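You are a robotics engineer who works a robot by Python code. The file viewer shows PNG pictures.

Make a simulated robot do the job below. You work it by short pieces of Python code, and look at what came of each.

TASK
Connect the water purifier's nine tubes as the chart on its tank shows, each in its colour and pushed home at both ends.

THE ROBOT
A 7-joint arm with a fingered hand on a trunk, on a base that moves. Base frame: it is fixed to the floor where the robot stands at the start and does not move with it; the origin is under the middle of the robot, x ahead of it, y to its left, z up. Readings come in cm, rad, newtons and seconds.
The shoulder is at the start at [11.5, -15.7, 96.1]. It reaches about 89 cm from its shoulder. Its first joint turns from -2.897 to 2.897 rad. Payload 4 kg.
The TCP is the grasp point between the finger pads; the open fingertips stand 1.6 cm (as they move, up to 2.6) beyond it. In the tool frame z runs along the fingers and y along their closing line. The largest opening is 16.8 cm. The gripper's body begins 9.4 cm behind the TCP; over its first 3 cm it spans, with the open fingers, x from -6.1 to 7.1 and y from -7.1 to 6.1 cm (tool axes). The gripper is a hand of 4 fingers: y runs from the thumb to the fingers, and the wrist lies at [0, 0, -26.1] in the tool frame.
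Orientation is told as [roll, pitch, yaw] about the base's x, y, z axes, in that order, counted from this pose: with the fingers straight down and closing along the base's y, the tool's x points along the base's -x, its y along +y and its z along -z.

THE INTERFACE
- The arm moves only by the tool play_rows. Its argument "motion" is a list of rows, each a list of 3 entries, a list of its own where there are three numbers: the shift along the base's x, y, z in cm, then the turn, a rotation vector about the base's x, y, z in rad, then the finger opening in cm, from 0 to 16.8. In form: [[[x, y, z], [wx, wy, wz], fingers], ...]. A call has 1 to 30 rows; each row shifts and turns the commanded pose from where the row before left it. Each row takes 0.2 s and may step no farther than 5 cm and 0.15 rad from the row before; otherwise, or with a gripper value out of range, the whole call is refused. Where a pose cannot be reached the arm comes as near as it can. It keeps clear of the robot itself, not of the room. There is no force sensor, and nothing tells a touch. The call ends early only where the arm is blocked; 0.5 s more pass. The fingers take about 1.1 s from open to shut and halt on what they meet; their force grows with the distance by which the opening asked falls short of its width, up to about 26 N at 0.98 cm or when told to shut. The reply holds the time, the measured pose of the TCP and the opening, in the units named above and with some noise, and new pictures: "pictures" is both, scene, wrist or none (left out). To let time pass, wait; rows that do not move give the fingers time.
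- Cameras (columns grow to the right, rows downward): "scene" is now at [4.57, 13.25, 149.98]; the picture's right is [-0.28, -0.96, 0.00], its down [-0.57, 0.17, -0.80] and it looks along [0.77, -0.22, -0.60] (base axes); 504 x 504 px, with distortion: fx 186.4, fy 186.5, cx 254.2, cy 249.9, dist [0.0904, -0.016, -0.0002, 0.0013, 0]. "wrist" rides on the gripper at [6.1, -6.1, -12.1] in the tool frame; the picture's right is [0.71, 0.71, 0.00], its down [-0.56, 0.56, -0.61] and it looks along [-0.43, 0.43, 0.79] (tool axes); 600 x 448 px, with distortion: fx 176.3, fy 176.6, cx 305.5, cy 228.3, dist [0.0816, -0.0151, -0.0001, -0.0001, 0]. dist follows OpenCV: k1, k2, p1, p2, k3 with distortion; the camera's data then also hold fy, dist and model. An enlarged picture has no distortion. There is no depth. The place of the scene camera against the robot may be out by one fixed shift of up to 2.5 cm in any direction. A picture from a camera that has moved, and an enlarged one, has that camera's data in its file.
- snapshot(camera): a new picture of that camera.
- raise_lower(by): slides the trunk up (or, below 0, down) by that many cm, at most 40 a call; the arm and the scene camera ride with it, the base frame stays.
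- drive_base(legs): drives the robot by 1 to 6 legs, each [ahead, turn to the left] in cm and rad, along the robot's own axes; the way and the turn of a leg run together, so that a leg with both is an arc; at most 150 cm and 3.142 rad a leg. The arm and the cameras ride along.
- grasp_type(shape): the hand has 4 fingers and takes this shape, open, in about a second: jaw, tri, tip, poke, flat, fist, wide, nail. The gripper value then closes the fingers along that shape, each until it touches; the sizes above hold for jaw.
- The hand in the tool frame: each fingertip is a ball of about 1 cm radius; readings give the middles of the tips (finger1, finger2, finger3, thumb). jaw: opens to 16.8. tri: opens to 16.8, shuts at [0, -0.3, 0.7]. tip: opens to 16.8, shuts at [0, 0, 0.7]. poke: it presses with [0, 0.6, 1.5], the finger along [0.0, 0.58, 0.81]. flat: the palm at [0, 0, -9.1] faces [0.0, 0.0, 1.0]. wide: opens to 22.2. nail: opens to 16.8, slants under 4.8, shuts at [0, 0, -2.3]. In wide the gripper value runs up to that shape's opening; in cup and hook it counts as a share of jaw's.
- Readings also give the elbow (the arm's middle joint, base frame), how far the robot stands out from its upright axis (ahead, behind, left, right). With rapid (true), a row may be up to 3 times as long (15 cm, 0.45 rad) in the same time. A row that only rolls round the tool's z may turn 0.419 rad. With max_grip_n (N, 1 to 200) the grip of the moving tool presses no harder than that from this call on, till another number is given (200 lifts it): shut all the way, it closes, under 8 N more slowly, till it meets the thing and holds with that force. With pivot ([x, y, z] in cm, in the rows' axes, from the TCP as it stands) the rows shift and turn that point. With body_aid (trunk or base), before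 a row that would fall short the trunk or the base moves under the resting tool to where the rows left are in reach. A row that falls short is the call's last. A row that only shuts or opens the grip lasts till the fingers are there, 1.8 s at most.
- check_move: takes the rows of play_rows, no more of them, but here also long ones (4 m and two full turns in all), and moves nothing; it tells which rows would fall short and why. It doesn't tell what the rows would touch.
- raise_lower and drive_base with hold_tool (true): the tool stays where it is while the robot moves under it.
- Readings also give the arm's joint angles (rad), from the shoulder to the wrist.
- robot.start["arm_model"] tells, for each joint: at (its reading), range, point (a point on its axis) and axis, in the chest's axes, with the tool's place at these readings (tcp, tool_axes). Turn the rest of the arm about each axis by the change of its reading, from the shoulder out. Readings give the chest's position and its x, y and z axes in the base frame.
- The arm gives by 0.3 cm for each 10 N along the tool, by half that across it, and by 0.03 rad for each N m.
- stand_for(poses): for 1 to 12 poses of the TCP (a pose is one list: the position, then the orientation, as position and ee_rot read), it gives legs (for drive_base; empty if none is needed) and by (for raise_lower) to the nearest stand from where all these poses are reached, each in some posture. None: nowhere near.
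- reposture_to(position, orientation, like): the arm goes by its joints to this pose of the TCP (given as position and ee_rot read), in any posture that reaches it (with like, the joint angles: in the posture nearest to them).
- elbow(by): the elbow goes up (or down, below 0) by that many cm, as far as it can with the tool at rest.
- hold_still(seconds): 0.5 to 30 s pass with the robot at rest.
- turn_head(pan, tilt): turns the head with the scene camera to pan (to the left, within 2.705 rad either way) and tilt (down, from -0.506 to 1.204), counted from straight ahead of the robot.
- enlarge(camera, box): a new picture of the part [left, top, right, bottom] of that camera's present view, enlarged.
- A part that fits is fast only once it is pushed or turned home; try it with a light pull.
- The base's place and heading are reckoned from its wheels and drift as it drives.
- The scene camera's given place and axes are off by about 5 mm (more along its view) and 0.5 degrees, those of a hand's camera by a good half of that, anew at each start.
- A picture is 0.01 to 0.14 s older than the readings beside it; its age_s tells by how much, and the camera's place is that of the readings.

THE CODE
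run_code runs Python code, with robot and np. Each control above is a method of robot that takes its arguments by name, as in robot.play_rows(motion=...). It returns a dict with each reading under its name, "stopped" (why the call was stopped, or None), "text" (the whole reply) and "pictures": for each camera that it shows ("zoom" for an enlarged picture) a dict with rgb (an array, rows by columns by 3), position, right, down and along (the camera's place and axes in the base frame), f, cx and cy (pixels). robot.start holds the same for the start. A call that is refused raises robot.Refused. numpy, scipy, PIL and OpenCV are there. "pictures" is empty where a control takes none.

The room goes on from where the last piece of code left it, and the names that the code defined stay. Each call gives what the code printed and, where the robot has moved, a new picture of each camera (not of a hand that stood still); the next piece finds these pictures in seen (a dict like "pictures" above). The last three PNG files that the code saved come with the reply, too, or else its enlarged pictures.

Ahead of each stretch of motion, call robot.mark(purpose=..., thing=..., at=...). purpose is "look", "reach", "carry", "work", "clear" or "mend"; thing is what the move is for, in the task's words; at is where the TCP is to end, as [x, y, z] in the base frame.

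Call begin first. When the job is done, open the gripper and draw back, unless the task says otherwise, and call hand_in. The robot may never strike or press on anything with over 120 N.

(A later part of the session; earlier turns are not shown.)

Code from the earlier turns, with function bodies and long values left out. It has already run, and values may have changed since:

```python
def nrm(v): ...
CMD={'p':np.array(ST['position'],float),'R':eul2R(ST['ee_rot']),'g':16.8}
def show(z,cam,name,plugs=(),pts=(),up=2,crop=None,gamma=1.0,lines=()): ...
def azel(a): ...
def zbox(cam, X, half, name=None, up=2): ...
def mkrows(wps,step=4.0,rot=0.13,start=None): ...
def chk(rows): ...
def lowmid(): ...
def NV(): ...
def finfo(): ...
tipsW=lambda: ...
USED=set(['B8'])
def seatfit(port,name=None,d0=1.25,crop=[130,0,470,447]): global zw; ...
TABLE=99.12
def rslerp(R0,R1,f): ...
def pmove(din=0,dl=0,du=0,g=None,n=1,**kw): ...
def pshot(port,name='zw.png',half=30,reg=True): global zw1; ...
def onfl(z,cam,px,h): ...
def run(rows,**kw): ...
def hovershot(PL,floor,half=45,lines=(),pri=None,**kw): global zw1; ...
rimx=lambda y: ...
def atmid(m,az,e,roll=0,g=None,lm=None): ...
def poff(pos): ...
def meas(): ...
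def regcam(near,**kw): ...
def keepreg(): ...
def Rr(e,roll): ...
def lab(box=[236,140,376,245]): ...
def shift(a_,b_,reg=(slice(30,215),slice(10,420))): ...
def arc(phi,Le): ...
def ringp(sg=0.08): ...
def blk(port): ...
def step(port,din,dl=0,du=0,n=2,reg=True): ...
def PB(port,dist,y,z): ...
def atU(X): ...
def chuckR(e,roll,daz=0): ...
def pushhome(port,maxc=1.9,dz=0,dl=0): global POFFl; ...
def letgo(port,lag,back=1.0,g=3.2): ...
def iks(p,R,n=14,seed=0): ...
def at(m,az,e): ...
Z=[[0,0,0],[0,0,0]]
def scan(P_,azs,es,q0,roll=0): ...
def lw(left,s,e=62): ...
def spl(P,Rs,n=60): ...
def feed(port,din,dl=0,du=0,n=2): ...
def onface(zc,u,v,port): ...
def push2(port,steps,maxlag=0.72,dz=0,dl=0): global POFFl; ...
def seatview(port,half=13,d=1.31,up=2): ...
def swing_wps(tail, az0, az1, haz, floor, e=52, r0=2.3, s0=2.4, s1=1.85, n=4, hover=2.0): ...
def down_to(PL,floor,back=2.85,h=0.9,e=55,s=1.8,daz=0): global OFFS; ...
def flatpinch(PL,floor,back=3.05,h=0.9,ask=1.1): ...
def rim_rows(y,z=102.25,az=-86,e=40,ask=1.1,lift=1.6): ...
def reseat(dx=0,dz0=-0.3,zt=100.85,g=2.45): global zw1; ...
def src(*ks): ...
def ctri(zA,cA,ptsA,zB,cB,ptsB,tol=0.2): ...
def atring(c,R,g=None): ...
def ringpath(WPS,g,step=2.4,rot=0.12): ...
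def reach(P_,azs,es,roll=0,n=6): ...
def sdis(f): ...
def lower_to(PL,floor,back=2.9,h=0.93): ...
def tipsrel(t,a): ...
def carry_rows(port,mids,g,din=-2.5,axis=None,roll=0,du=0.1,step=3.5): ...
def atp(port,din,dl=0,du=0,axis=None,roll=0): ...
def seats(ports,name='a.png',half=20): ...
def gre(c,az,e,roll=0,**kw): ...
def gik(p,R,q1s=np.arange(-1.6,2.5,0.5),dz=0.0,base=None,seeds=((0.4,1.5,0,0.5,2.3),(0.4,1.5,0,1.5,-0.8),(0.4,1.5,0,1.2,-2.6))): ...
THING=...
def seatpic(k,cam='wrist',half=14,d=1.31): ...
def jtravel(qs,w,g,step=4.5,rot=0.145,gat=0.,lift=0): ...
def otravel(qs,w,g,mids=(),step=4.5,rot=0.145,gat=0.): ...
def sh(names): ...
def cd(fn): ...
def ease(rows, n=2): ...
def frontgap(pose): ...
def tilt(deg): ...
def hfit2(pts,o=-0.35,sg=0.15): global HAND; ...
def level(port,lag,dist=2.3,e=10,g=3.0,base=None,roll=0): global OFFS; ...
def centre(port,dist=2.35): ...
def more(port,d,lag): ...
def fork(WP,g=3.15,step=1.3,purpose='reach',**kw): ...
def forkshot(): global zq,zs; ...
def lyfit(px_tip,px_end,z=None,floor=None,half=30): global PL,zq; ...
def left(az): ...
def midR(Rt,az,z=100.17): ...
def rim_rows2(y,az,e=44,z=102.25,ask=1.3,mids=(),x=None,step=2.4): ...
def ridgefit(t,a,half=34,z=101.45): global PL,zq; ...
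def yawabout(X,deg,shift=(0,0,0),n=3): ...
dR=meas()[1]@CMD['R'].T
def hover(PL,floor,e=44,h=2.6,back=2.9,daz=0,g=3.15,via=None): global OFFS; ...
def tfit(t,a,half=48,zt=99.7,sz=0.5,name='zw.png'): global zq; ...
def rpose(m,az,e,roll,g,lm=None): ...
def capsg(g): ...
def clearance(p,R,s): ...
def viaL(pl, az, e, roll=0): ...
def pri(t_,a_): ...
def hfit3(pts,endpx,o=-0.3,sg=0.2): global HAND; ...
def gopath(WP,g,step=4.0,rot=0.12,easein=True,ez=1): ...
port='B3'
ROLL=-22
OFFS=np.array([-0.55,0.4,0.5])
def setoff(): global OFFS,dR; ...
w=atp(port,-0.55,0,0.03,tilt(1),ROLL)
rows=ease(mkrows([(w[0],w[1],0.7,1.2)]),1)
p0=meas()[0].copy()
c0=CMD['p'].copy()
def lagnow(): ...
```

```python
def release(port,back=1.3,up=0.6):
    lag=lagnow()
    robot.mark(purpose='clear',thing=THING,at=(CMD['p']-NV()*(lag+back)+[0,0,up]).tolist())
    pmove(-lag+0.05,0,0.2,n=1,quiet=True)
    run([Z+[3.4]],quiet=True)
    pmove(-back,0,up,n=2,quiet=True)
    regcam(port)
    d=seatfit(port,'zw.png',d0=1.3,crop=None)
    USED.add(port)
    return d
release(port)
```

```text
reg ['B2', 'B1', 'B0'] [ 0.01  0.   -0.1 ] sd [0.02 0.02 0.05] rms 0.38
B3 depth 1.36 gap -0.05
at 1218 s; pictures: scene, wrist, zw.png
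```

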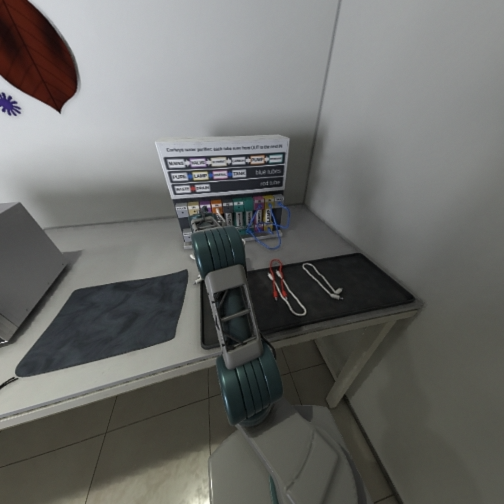

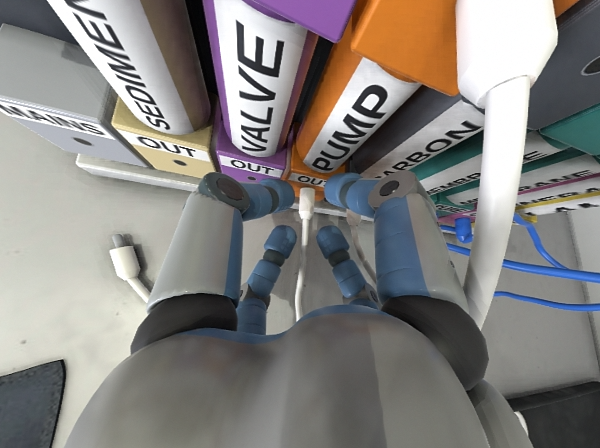

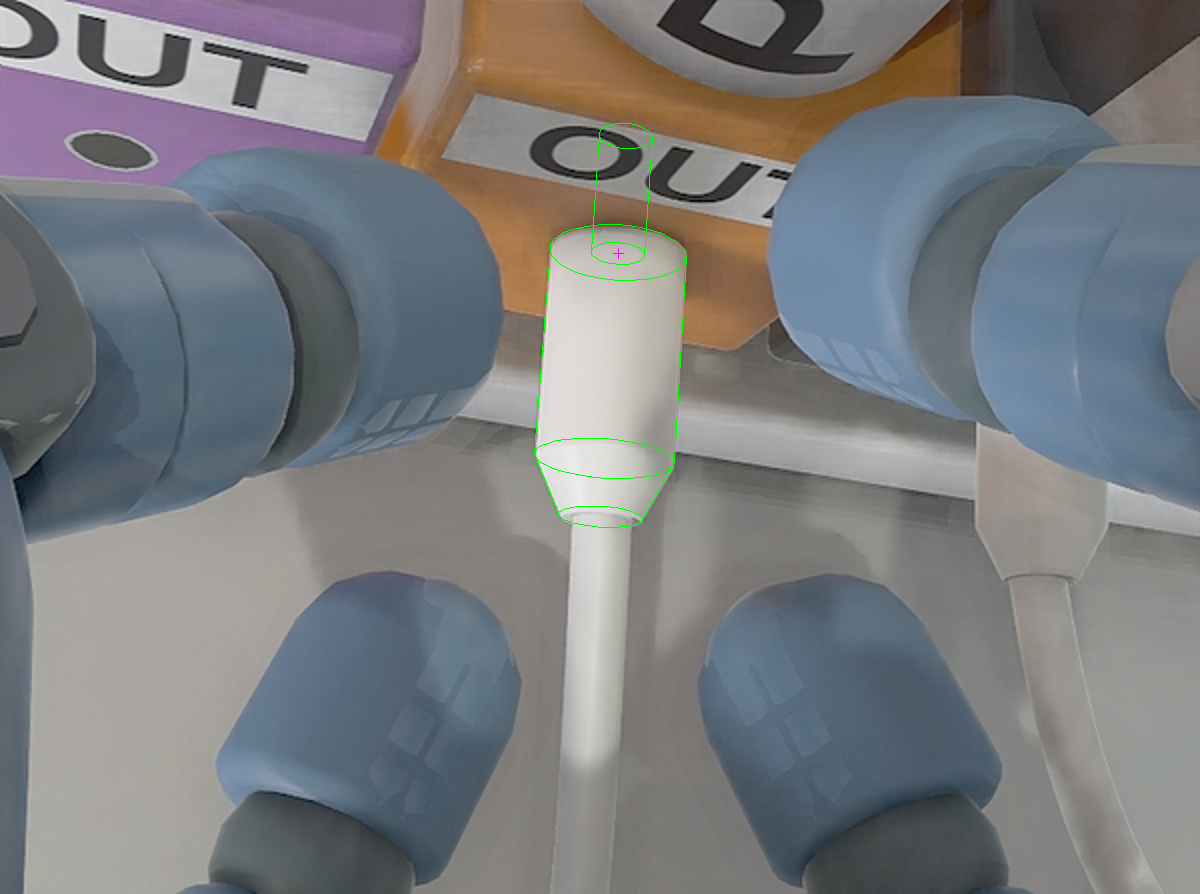

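```python
zq=robot.enlarge(camera='wrist',box=[85,222,205,312])['pictures']['zoom']
show(zq,'w','a.png',gamma=0.8)
w_=robot.snapshot(camera='wrist')['pictures']['wrist']
print(onfl(w_,'w',[(120*2,235*2),(132*2,278*2),(148*2,300*2)],99.8))
```

```text
[[95.09 22.25 99.8 ]
 [91.33 20.79 99.8 ]
 [89.41 19.35 99.8 ]]
at 1218 s; pictures: a.png
```

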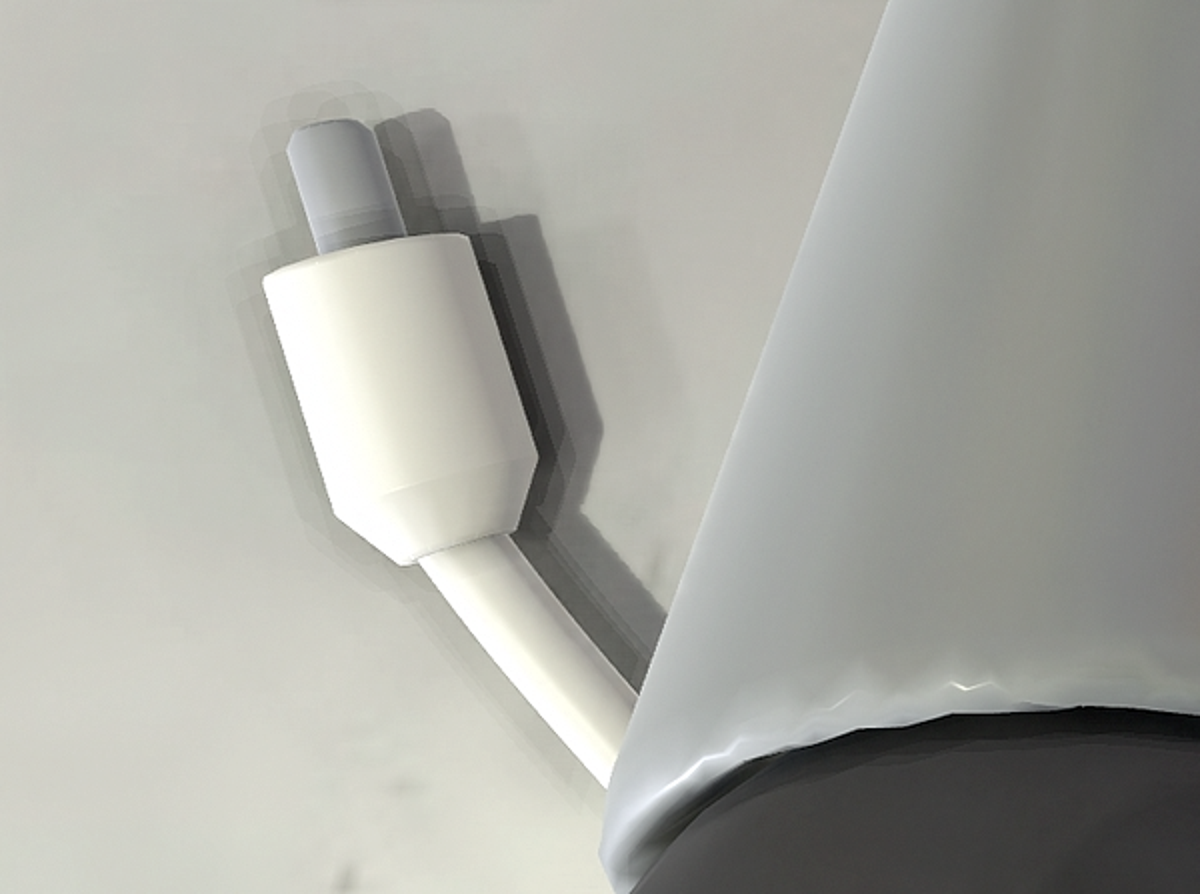

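```python
PL=lyfit((330,122),(465,550),z=zq,floor=TABLE,half=40)
t,a=PL; az=np.degrees(azel(a)[0]); print(az)
m=t-nrm(a*[1,1,0])*2.9; m[2]=TABLE+2.9
OFFS=np.array([-0.55,0.4,0.5])
w=atmid(m,az,45,0,3.15)
WP=[(CMD['p']+[-0.8,1.1,2.6],CMD['R']),((93.2,13,110),rslerp(CMD['R'],w[1],0.45)),(w[0]+[0,-1.2,2.6],rslerp(CMD['R'],w[1],0.9)),(w[0],w[1])]
rows,ok=gopath(WP,3.4,step=2.6,easein=False)
for r_ in rows[len(rows)//2:]: r_[2]=3.1
if ok:
    robot.mark(purpose='reach',thing=THING,at=w[0].tolist())
    run(rows,max_grip_n=8)
    PL=hovershot(PL,TABLE,half=45)
```

```text
fit tip [95.08 22.45 99.8 ] az,el [23.4 -0.4] n [76] med 0.33 sd [0.01 0.02 0.04] [0.35 0.71] {}
score 63.5
tips back,left,up [[3.62, -17.19, 9.34], [6.59, -16.56, 6.25], [5.25, -13.18, 5.19], [2.61, -13.34, 7.77]] dist [19.56 17.71 14.17 15.44]
23.43561032982993
10 rows: every row is in reach
t 1220.4 stop None cmd [ 93.74  21.23 103.35] read-cmd [-0.56  0.22  0.62] g 3.03 q [-0.47  0.37  0.47  1.57 -0.22  0.33  2.22]
   err [-0.45  0.27  0.49] [ 0.    0.01 -0.01]
fit tip [95.13 22.35 99.78] az,el [23.1 -0.8] n [72] med 0.37 sd [0.01 0.01 0.06] [0.23 0.98] {}
score 60.5
back,left,up [ 2.81 -0.1   2.29]
at 1220 s; pictures: scene, wrist, zw.png
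```

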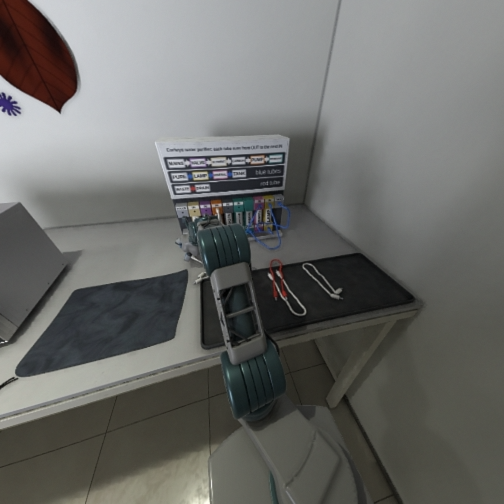

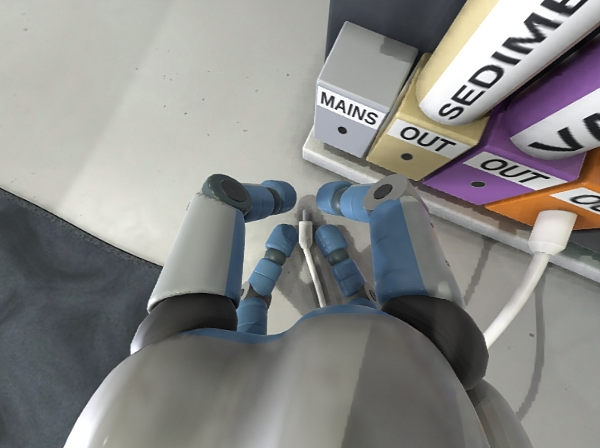

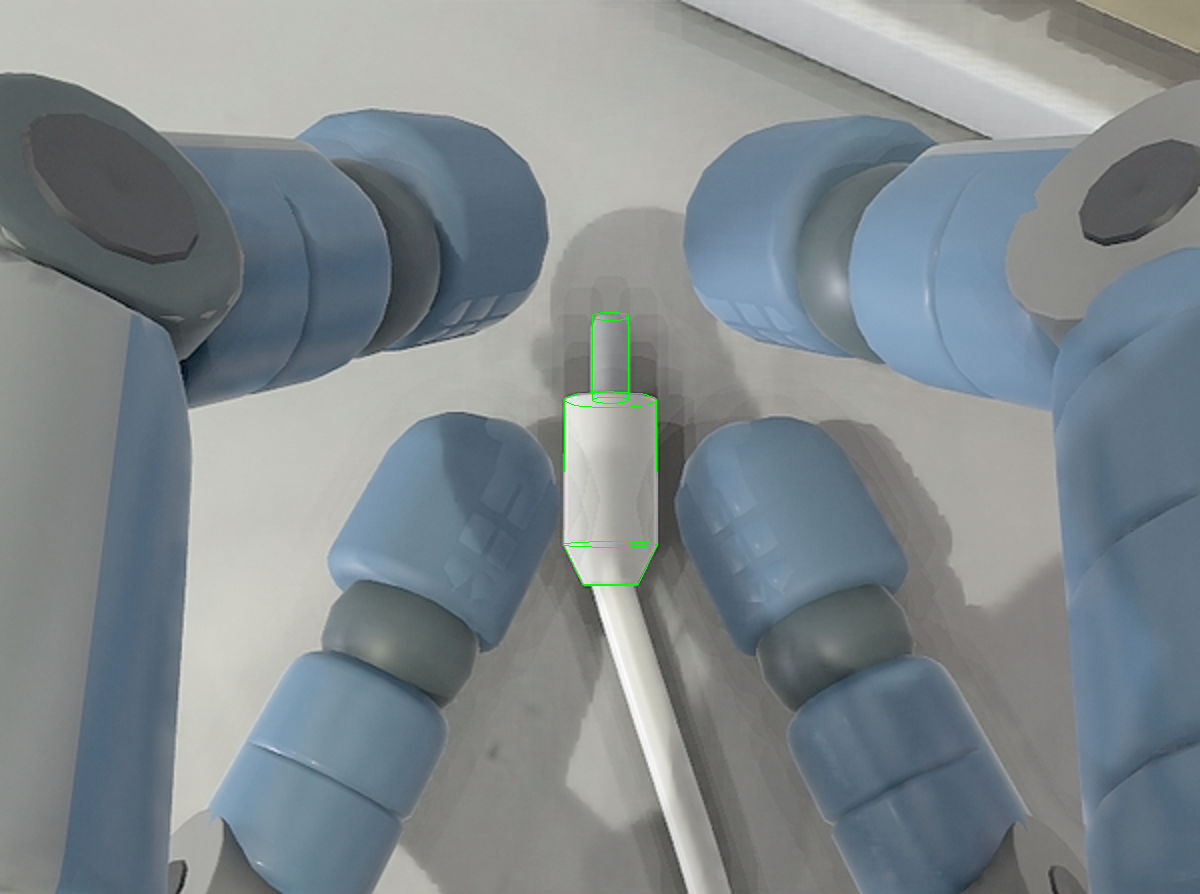

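```python
robot.mark(purpose='reach',thing=THING,at=(CMD['p']+[0,0,-2]).tolist())
lower_to(PL,TABLE,back=3.0,h=0.9)
run([Z+[2.6]],max_grip_n=8,quiet=True)
finfo()
PL=hovershot(PL,TABLE,half=40)
tipsrel(*PL)
rows,p_=rim_rows2(13.5,88,mids=[((-0.8,-0.1,2.4),28,45),((-7,-0.8,3.6),52,45),((-14,-4.5,3.8),79,44)])
chk(rows); print(p_)
```

```text
down [ 92.44  21.28 100.02] [2.9  0.08 0.2 ] [-0.39  0.39  0.49]
g 2.54 tips(u,w,z): cam side [ 1.53 -1.5   0.6 ] [1.53 1.59 0.74] far side [-1.57 -1.63  0.71] [-1.61  1.64  0.67] z world [102.41 100.15 100.16 102.33]
fit tip [95.16 22.41 99.79] az,el [22.7 -1.5] n [61] med 0.42 sd [0.01 0.01 0.05] [0.22 0.8 ] {}
score 49.3
back,left,up [2.84 0.07 0.29]
tips back,left,up [[0.74, -1.44, 2.6], [2.8, -1.56, 0.28], [2.88, 1.7, 0.29], [0.65, 1.66, 2.52]] dist [2.97 1.59 1.73 3.02]
14 rows: every row is in reach
[ 76.07  13.65 103.16]
at 1223 s; pictures: scene, wrist, zw.png
```

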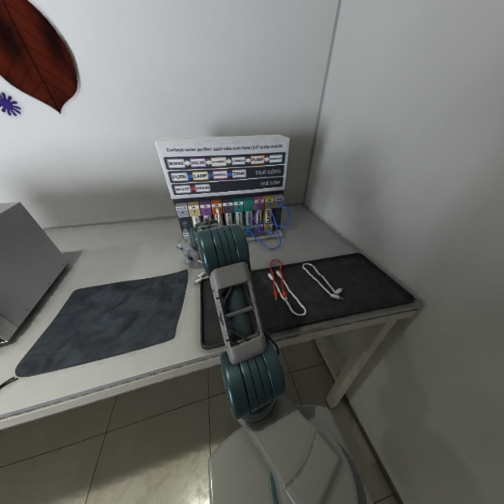

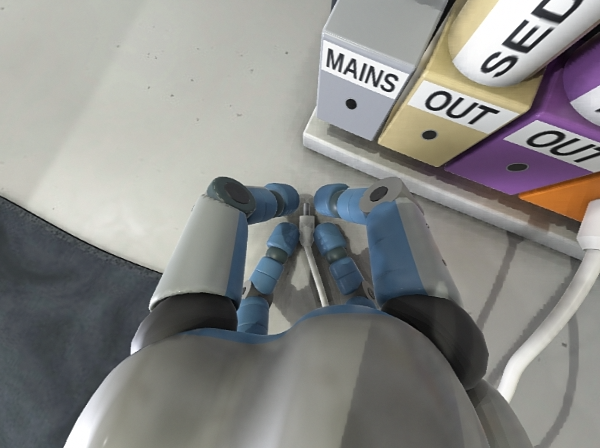

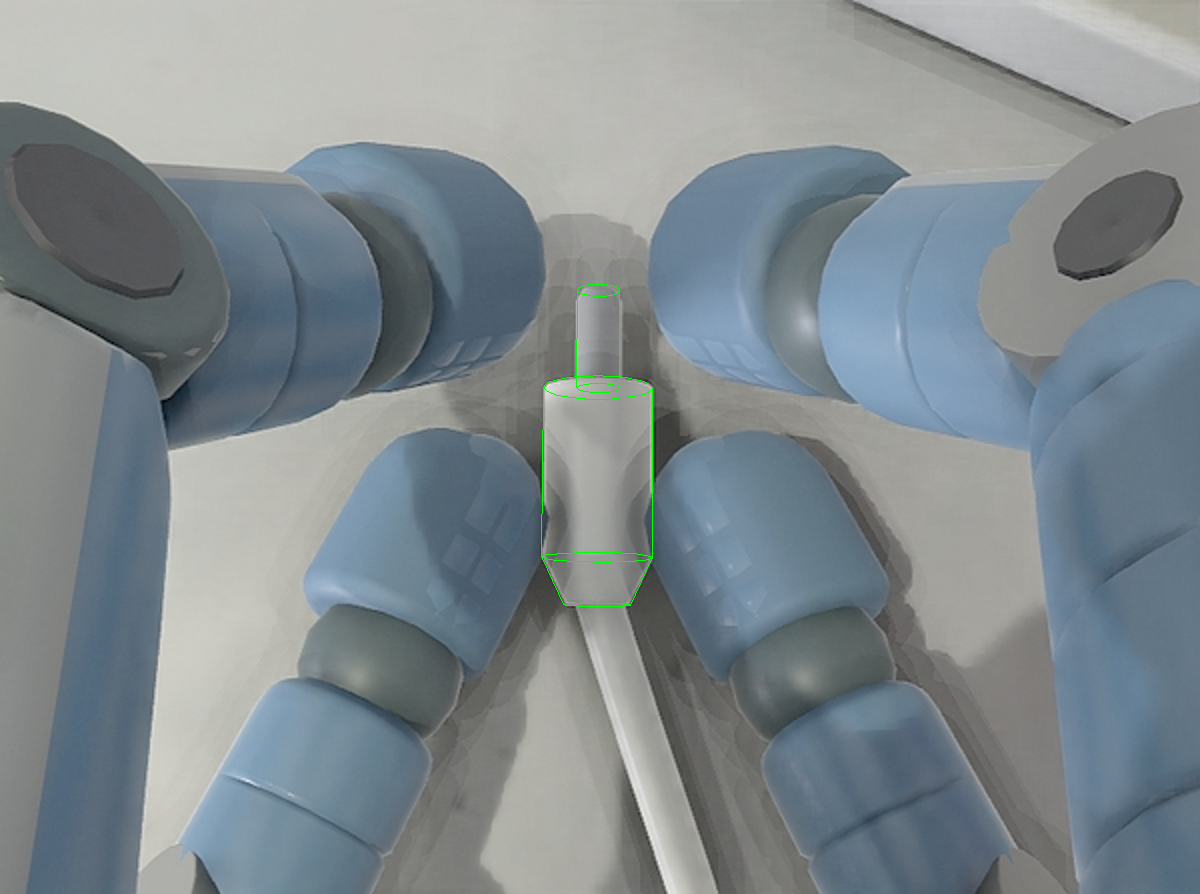

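```python
pre=[[[-0.1,-0.04,-0.2],[0,0,0],1.3],Z+[1.3]]
rows[1][0]=(np.array(rows[1][0])+[0.1,0.04,0.2]).tolist()
robot.mark(purpose='carry',thing=THING,at=p_.tolist())
run(pre+rows,max_grip_n=8)
finfo(); print(lowmid(), rimx(13.5)+0.14)
zw1=zbox('wrist',[lowmid()],60); show(zw1,'w','zw.png',gamma=0.55)
```

```text
t 1226.5 stop None cmd [ 76.07  13.65 103.16] read-cmd [-0.56  0.19  0.46] g 1.96 q [-0.03  0.37  0.53  1.61 -1.29  0.77  1.55]
   err [-0.7   0.39  0.44] [ 0.    0.   -0.01]
g 1.96 tips(u,w,z): cam side [ 0.76 -0.76  0.24] [0.87 0.87 0.32] far side [-1.29 -1.37  0.57] [-1.22  1.27  0.57] z world [103.99 102.29 102.34 104.02]
[ 75.39  13.59 102.31] 75.35745
at 1227 s; pictures: scene, wrist, zw.png
```

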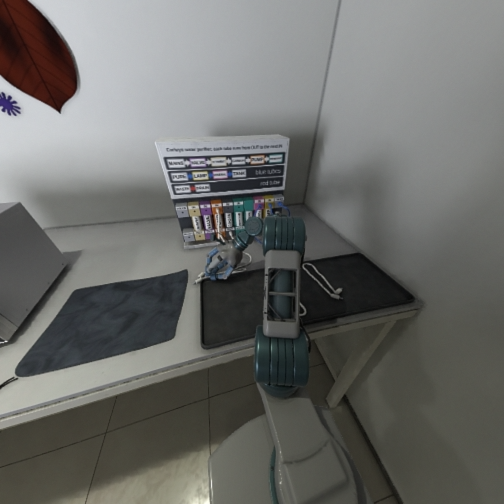

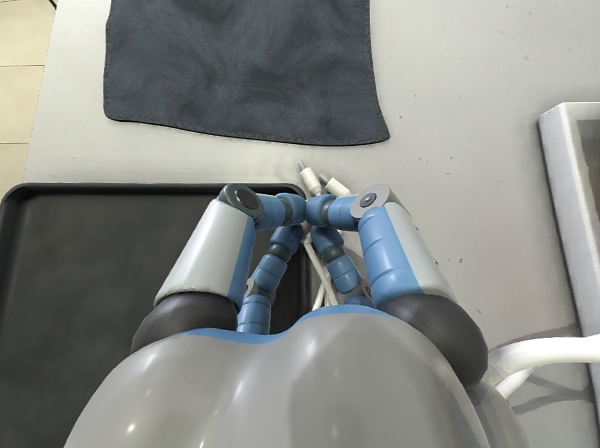

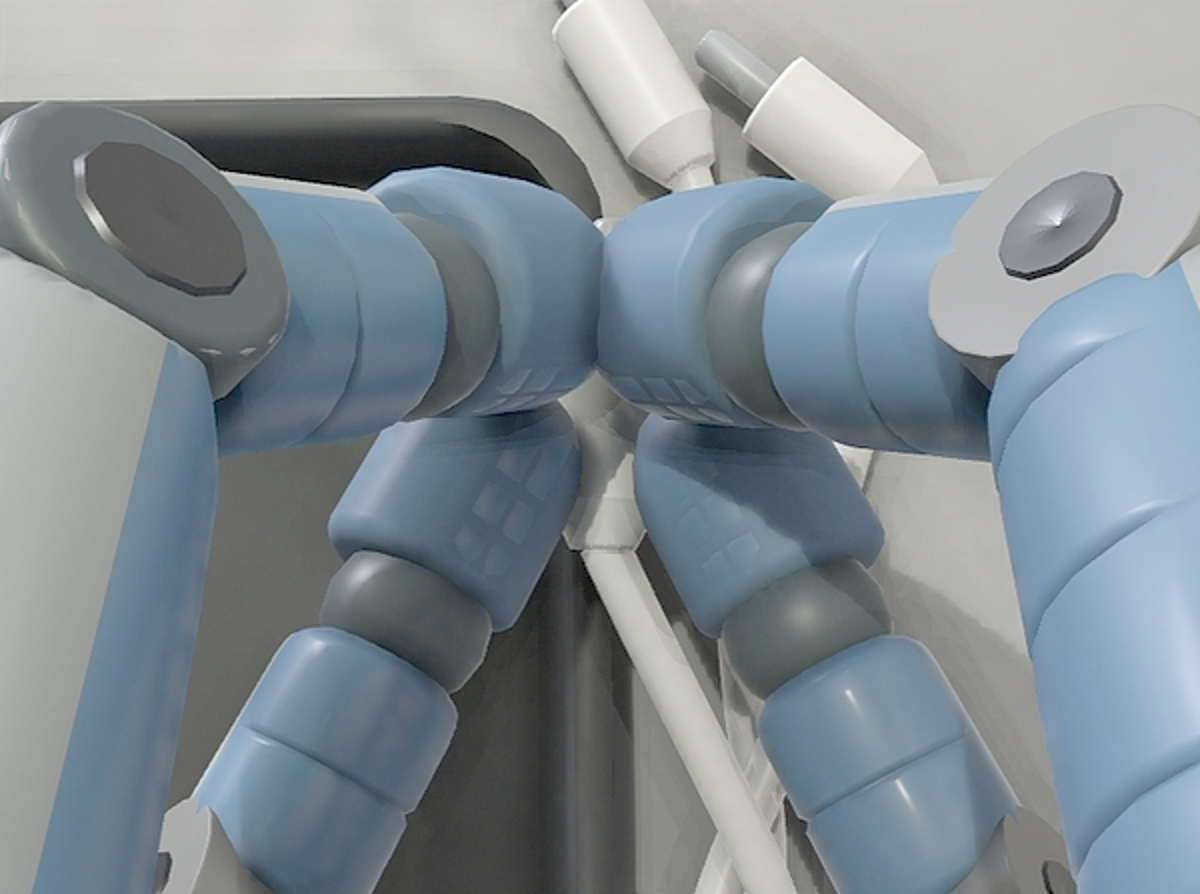

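```python
cd(show)
L=[np.array([[rimx(y)+0.14,y,100.75] for y in (6,18)])]
show(zw1,'w','zw.png',gamma=0.45,pts=[np.array([rimx(y)+0.14,y,100.75]) for y in (8,9,10,11,12,17,18)])
print(onfl(zw1,'w',[(545,760),(572,760),(605,760),(632,760)],100.75))
```

```text
show: cor z, cam call2 ->zc, z; 'rgb' [] ->rgb; gamma 1 bool(!=) pop_jump_if_false40 255 rgb 255.0 / gamma ** * .astype np .uint8 call1 ->rgb; Image .fromarray rgb call1 ->im, im; .resize int im .width up * call1 int im .height up * call1 tuple2 Image .BICUBIC call2 ->im; ImageDraw .Draw im call1 ->d; plugs get_iter for_iter99 unpack_sequence2 ->tip, a; plug_curves np .array tip call1 a, zc 'position' [] call3 get_iter for_iter56 ->c; d .line proj zc, c up call3 get_iter q swap2 list0 swap2 get_iter for_iter14 ->q; tuple q call1 list_append2 jump_backward16 end_for ; swap2 ->q; (0, 255, 0) 1 ('fill', 'width') call3 ; jump_backward58 end_for ; jump_backward101 end_for ; lines get_iter for_iter75 ->c, d; .line proj zc np .array c call1 up call3 get_iter q swap2 list0 swap2 get_iter for_iter14 ->q; tuple q call1 list_append2 jump_backward16 end_for ; swap2 ->q; (255, 255, 0) 1 ('fill', 'width') call3 ; jump_backward77 end_for ; pts get_iter for_iter71 ->X; proj zc X up call3 unpack_sequence2 ->u; ->v; d .line u 5 - v u 5 + v list4 (255, 0, 255) ('fill',) call2 ; d .line u v 5 - u v 5 + list4 (255, 0, 255) ('fill',) call2 ; jump_backward73 end_for ; crop to_bool pop_jump_if_false45 im .crop crop get_iter c swap2 list0 swap2 get_iter for_iter16 ->c; int c, up * call1 list_append2 jump_backward18 end_for ; swap2 ->c; call1 ->im; im .save name call1 ; im return_value swap2 ; swap2 ->q; reraise0 swap2 ; swap2 ->q; reraise0 swap2 ; swap2 ->c; reraise0
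[[ 74.49   9.82 100.75]
 [ 74.84   9.8  100.75]
 [ 75.26   9.79 100.75]
 [ 75.6    9.77 100.75]]
at 1227 s; pictures: zw.png
```

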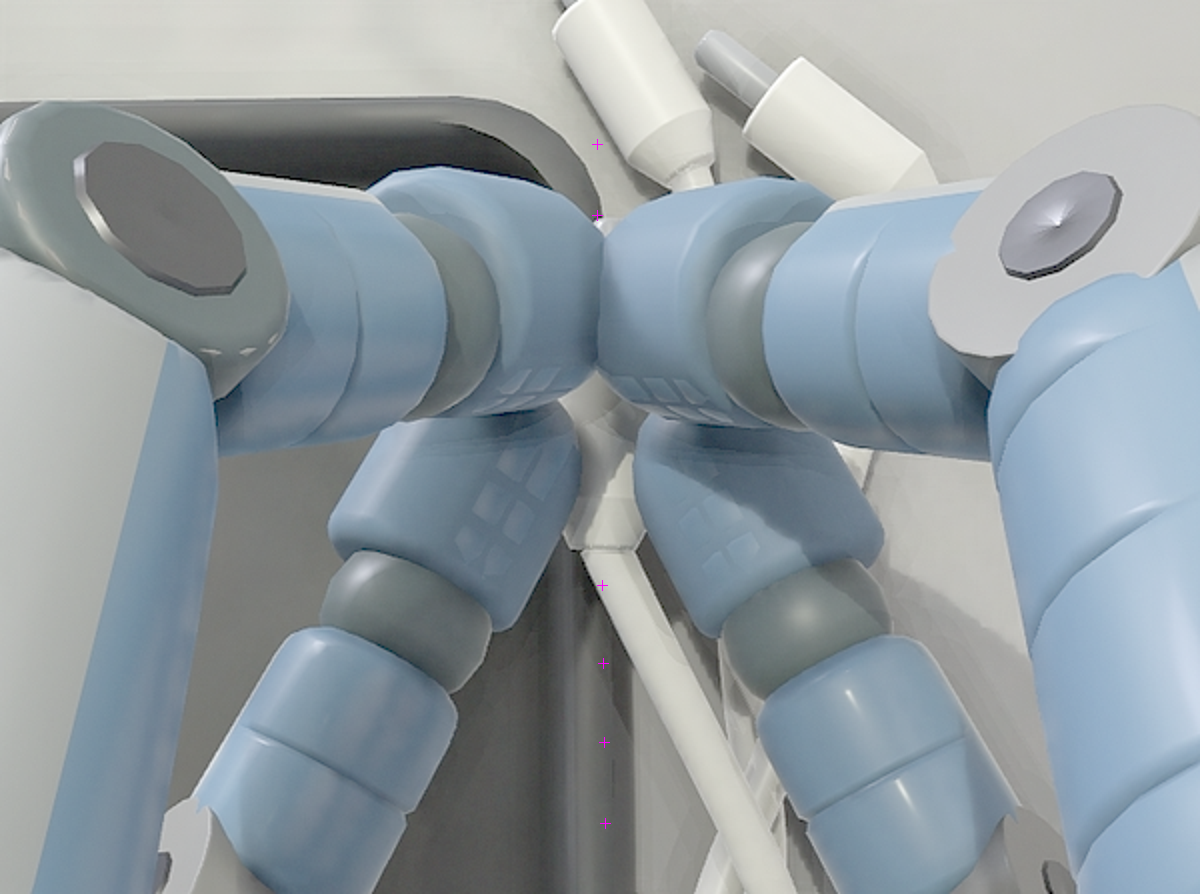

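```python
robot.mark(purpose='reach',thing=THING,at=(CMD['p']+[-0.15,0,-1.4]).tolist())
_=reseat(-0.15,-0.5,zt=100.8,g=2.95)
```

```text
t 1229.9 stop None cmd [ 75.92  13.65 102.14] read-cmd [-0.53  0.42  0.57] g 2.93 q [-0.04  0.38  0.54  1.64 -1.26  0.76  1.51]
   err [-0.51  0.4   0.54] [ 0.    0.   -0.01]
g 2.93 tips(u,w,z): cam side [ 1.69 -1.69  0.67] [1.77 1.74 0.76] far side [-1.68 -1.71  0.71] [-1.82  1.77  0.64] z world [103.43 100.97 100.94 103.44]
[ 75.34  13.33 100.95]
at 1230 s; pictures: scene, wrist, zw.png
```

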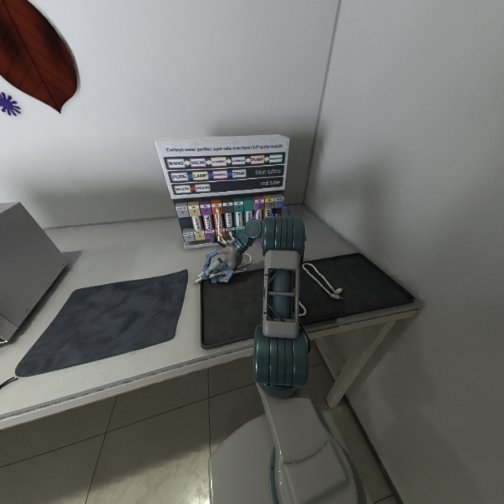

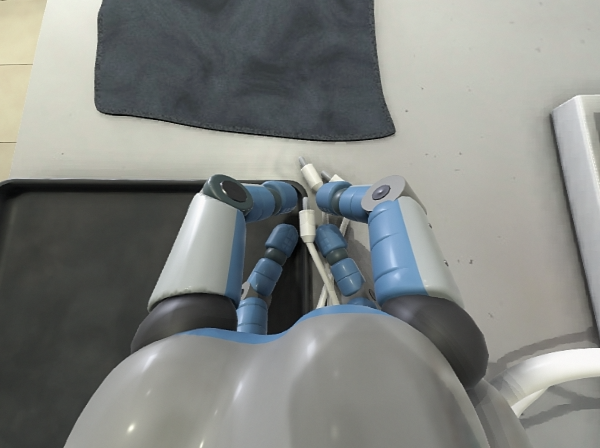

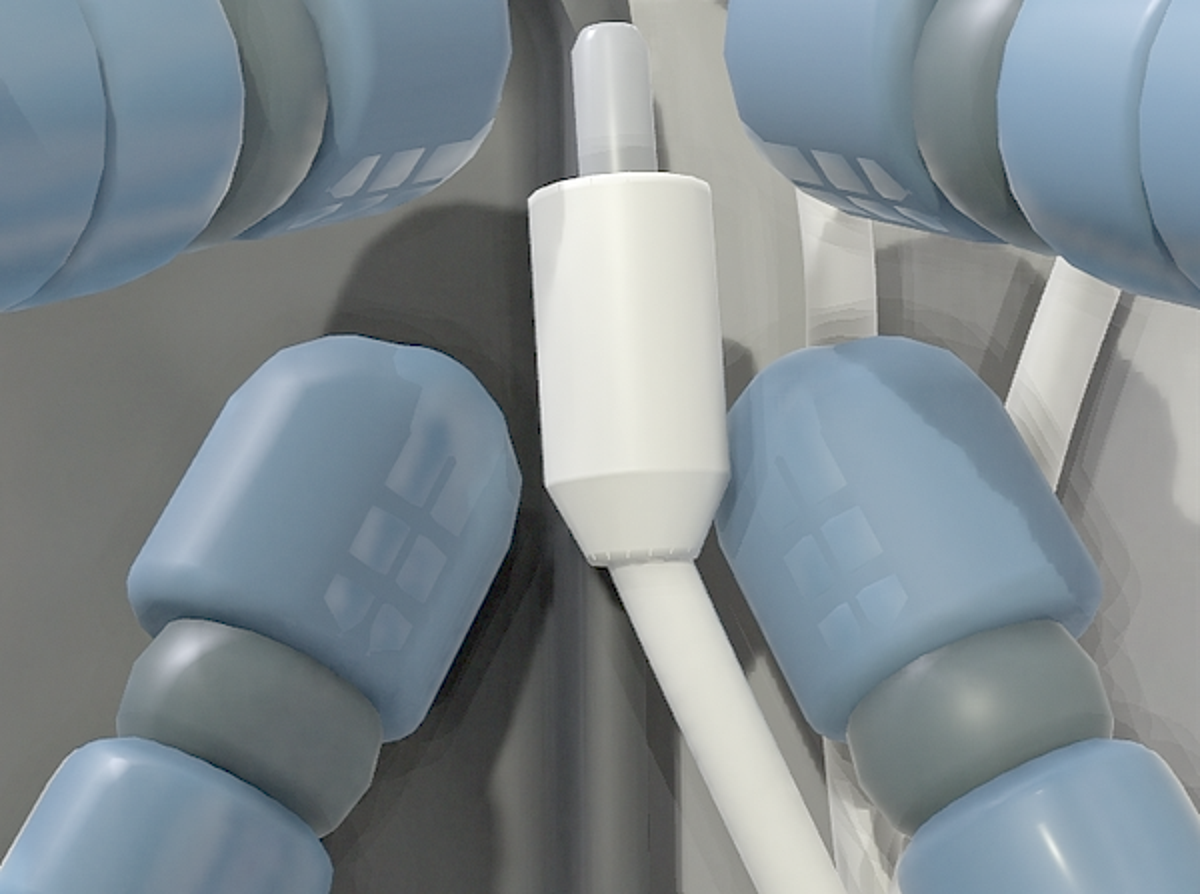

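```python
X0=np.array(onfl(zw1,'w',[(608,25)],101.45)[0]); X1=np.array(onfl(zw1,'w',[(645,562)],101.45)[0])
PL=ridgefit(X0,nrm(X0-X1))
print(tipsW())
```

```text
fit tip [ 75.48  16.57 101.63] az,el [91.5  0.5] n [61] med 0.32 sd [0.01 0.01 0.06] [0.14 0.95] {}
score 54.1
tips back,left,up [[0.96, -1.66, 1.81], [3.29, -1.52, -0.62], [3.2, 1.97, -0.66], [0.61, 1.75, 1.81]] dist [2.46 1.64 2.07 2.52]
[[ 77.17  15.64 103.43]
 [ 77.08  13.33 100.97]
 [ 73.6   13.33 100.94]
 [ 73.74  15.9  103.44]]
at 1230 s; pictures: a.png
```

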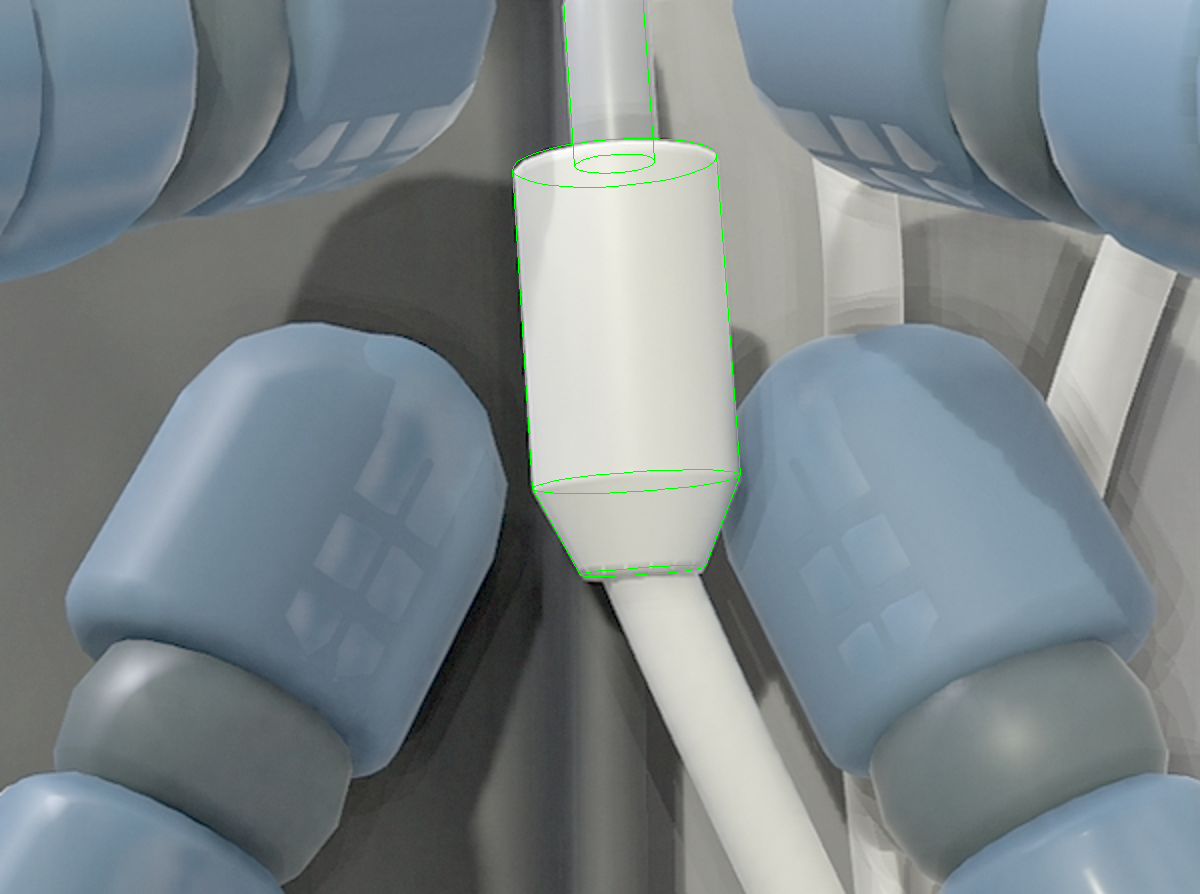

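```python
setoff()
m0=lowmid()
w=atmid(m0+[0.0,-0.38,-0.03],89,39.5,0,2.95)
run(mkrows([(w[0],dR.T@w[1],2.95,0.5)],rot=0.05),max_grip_n=2,quiet=True)
PL=ridgefit(*PL); finfo()
```

```text
fit tip [ 74.68  16.49 101.51] az,el [107.6   0.1] n [48] med 0.24 sd [0.01 0.01 0.07] [0.21 1.36] {}
score 44.3
tips back,left,up [[2.22, -1.91, 2.06], [4.25, -1.25, -0.55], [3.27, 2.1, -0.6], [1.01, 1.3, 2.07]] dist [2.81 1.36 2.18 2.44]
g 2.93 tips(u,w,z): cam side [ 1.69 -1.69  0.67] [1.77 1.74 0.76] far side [-1.68 -1.71  0.71] [-1.82  1.77  0.64] z world [103.57 100.96 100.91 103.58]
at 1231 s; pictures: scene, wrist, a.png
```

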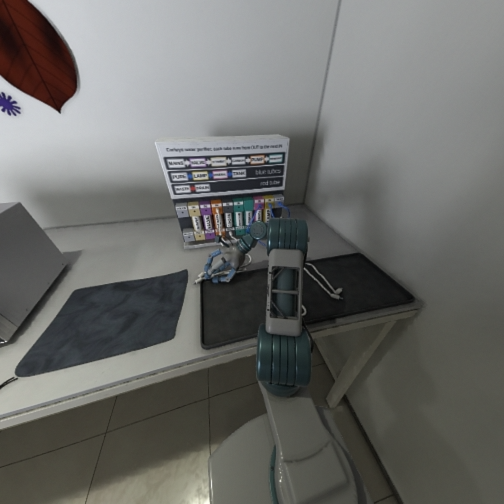

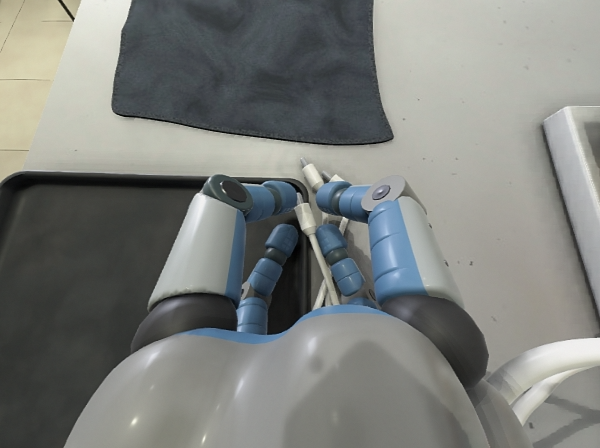

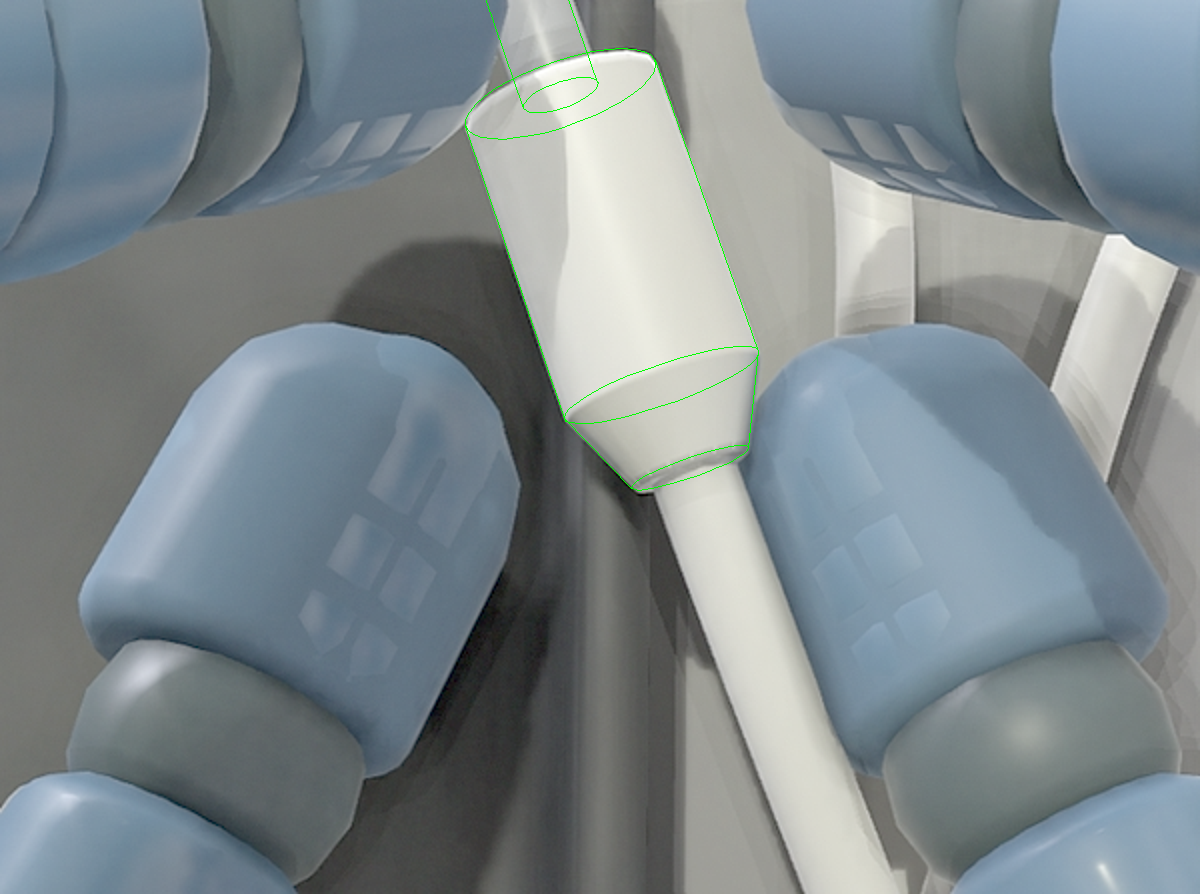

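```python
run([[[0.05,0.22,-0.08],[0,0,0],2.95],[[0,0,-0.08],[0,0,0],2.0]],max_grip_n=8,quiet=True)
finfo()
PL=ridgefit(*PL,half=40)
```

```text
g 2.12 tips(u,w,z): cam side [ 1.02 -0.99  0.43] [1.1  1.12 0.52] far side [-1.05 -0.91  0.38] [-1.09  1.15  0.41] z world [102.96 101.4  101.37 102.98]
fit tip [ 75.69  17.57 102.38] az,el [62.4 20.9] n [26] med 0.48 sd [0.01 0.05 0.12] [0.32 0.48] {}
score 12.5
tips back,left,up [[1.81, -2.02, 1.31], [3.54, -2.56, 0.31], [4.42, -0.72, 0.6], [2.59, -0.08, 1.63]] dist [2.41 2.58 0.94 1.63]
at 1232 s; pictures: scene, wrist, a.png
```

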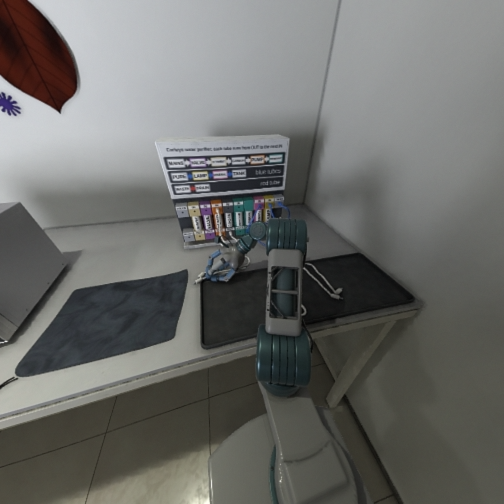

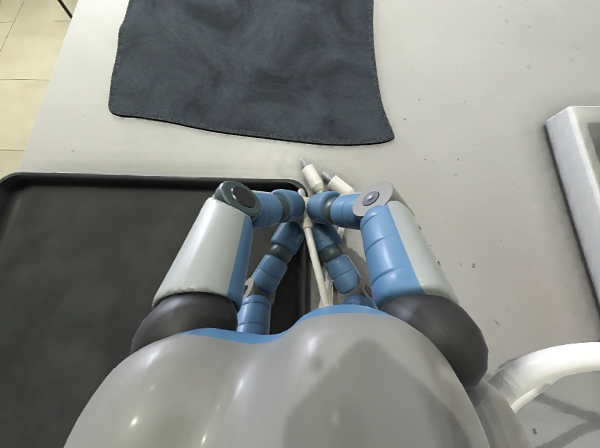

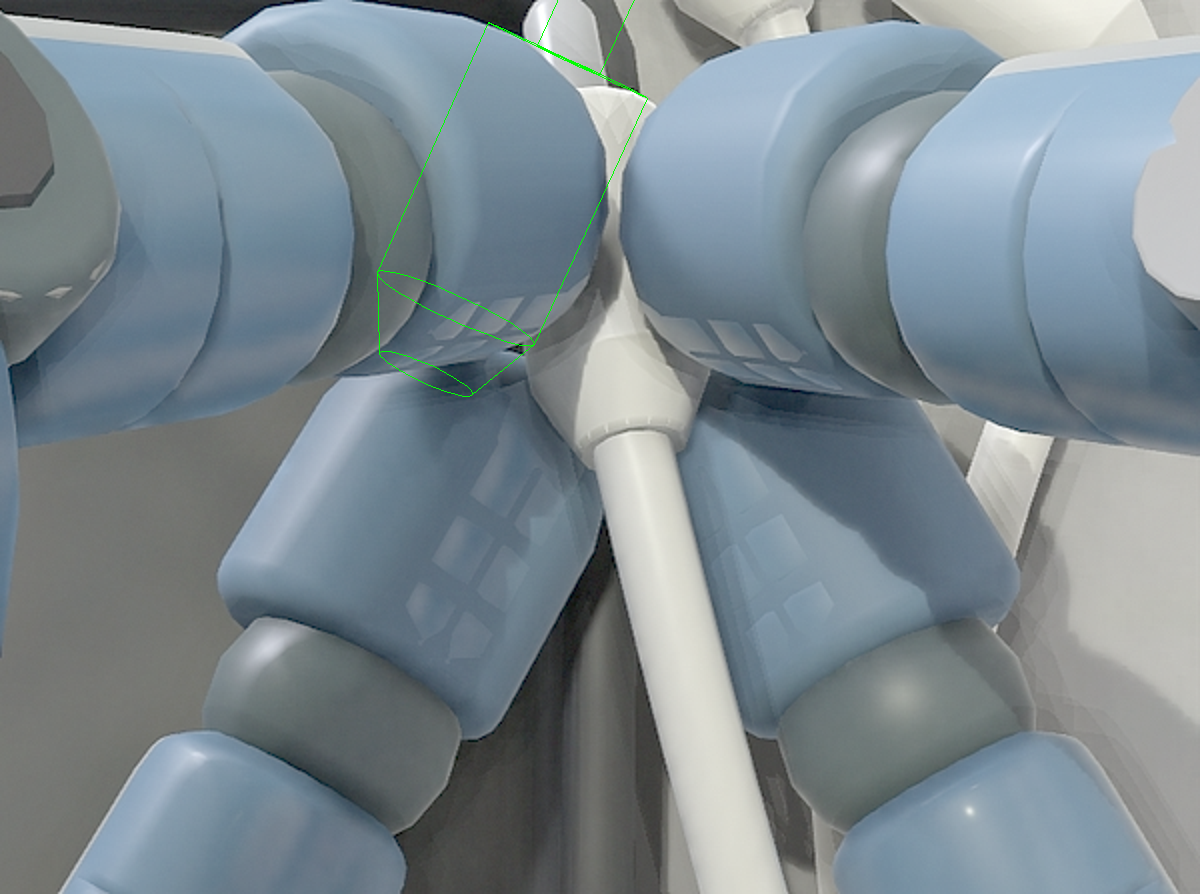

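```python
zw1=zbox('wrist',[lowmid()+[0,1.6,0]],36); show(zw1,'w','zw.png',gamma=0.6)
zs=zbox('scene',[lowmid()+[0,1.6,0]],12); show(zs,'s','a.png',gamma=0.6)
finfo()
```

```text
g 2.12 tips(u,w,z): cam side [ 1.02 -0.99  0.43] [1.1  1.12 0.52] far side [-1.05 -0.91  0.38] [-1.09  1.15  0.41] z world [102.96 101.4  101.37 102.98]
at 1232 s; pictures: zw.png, a.png
```

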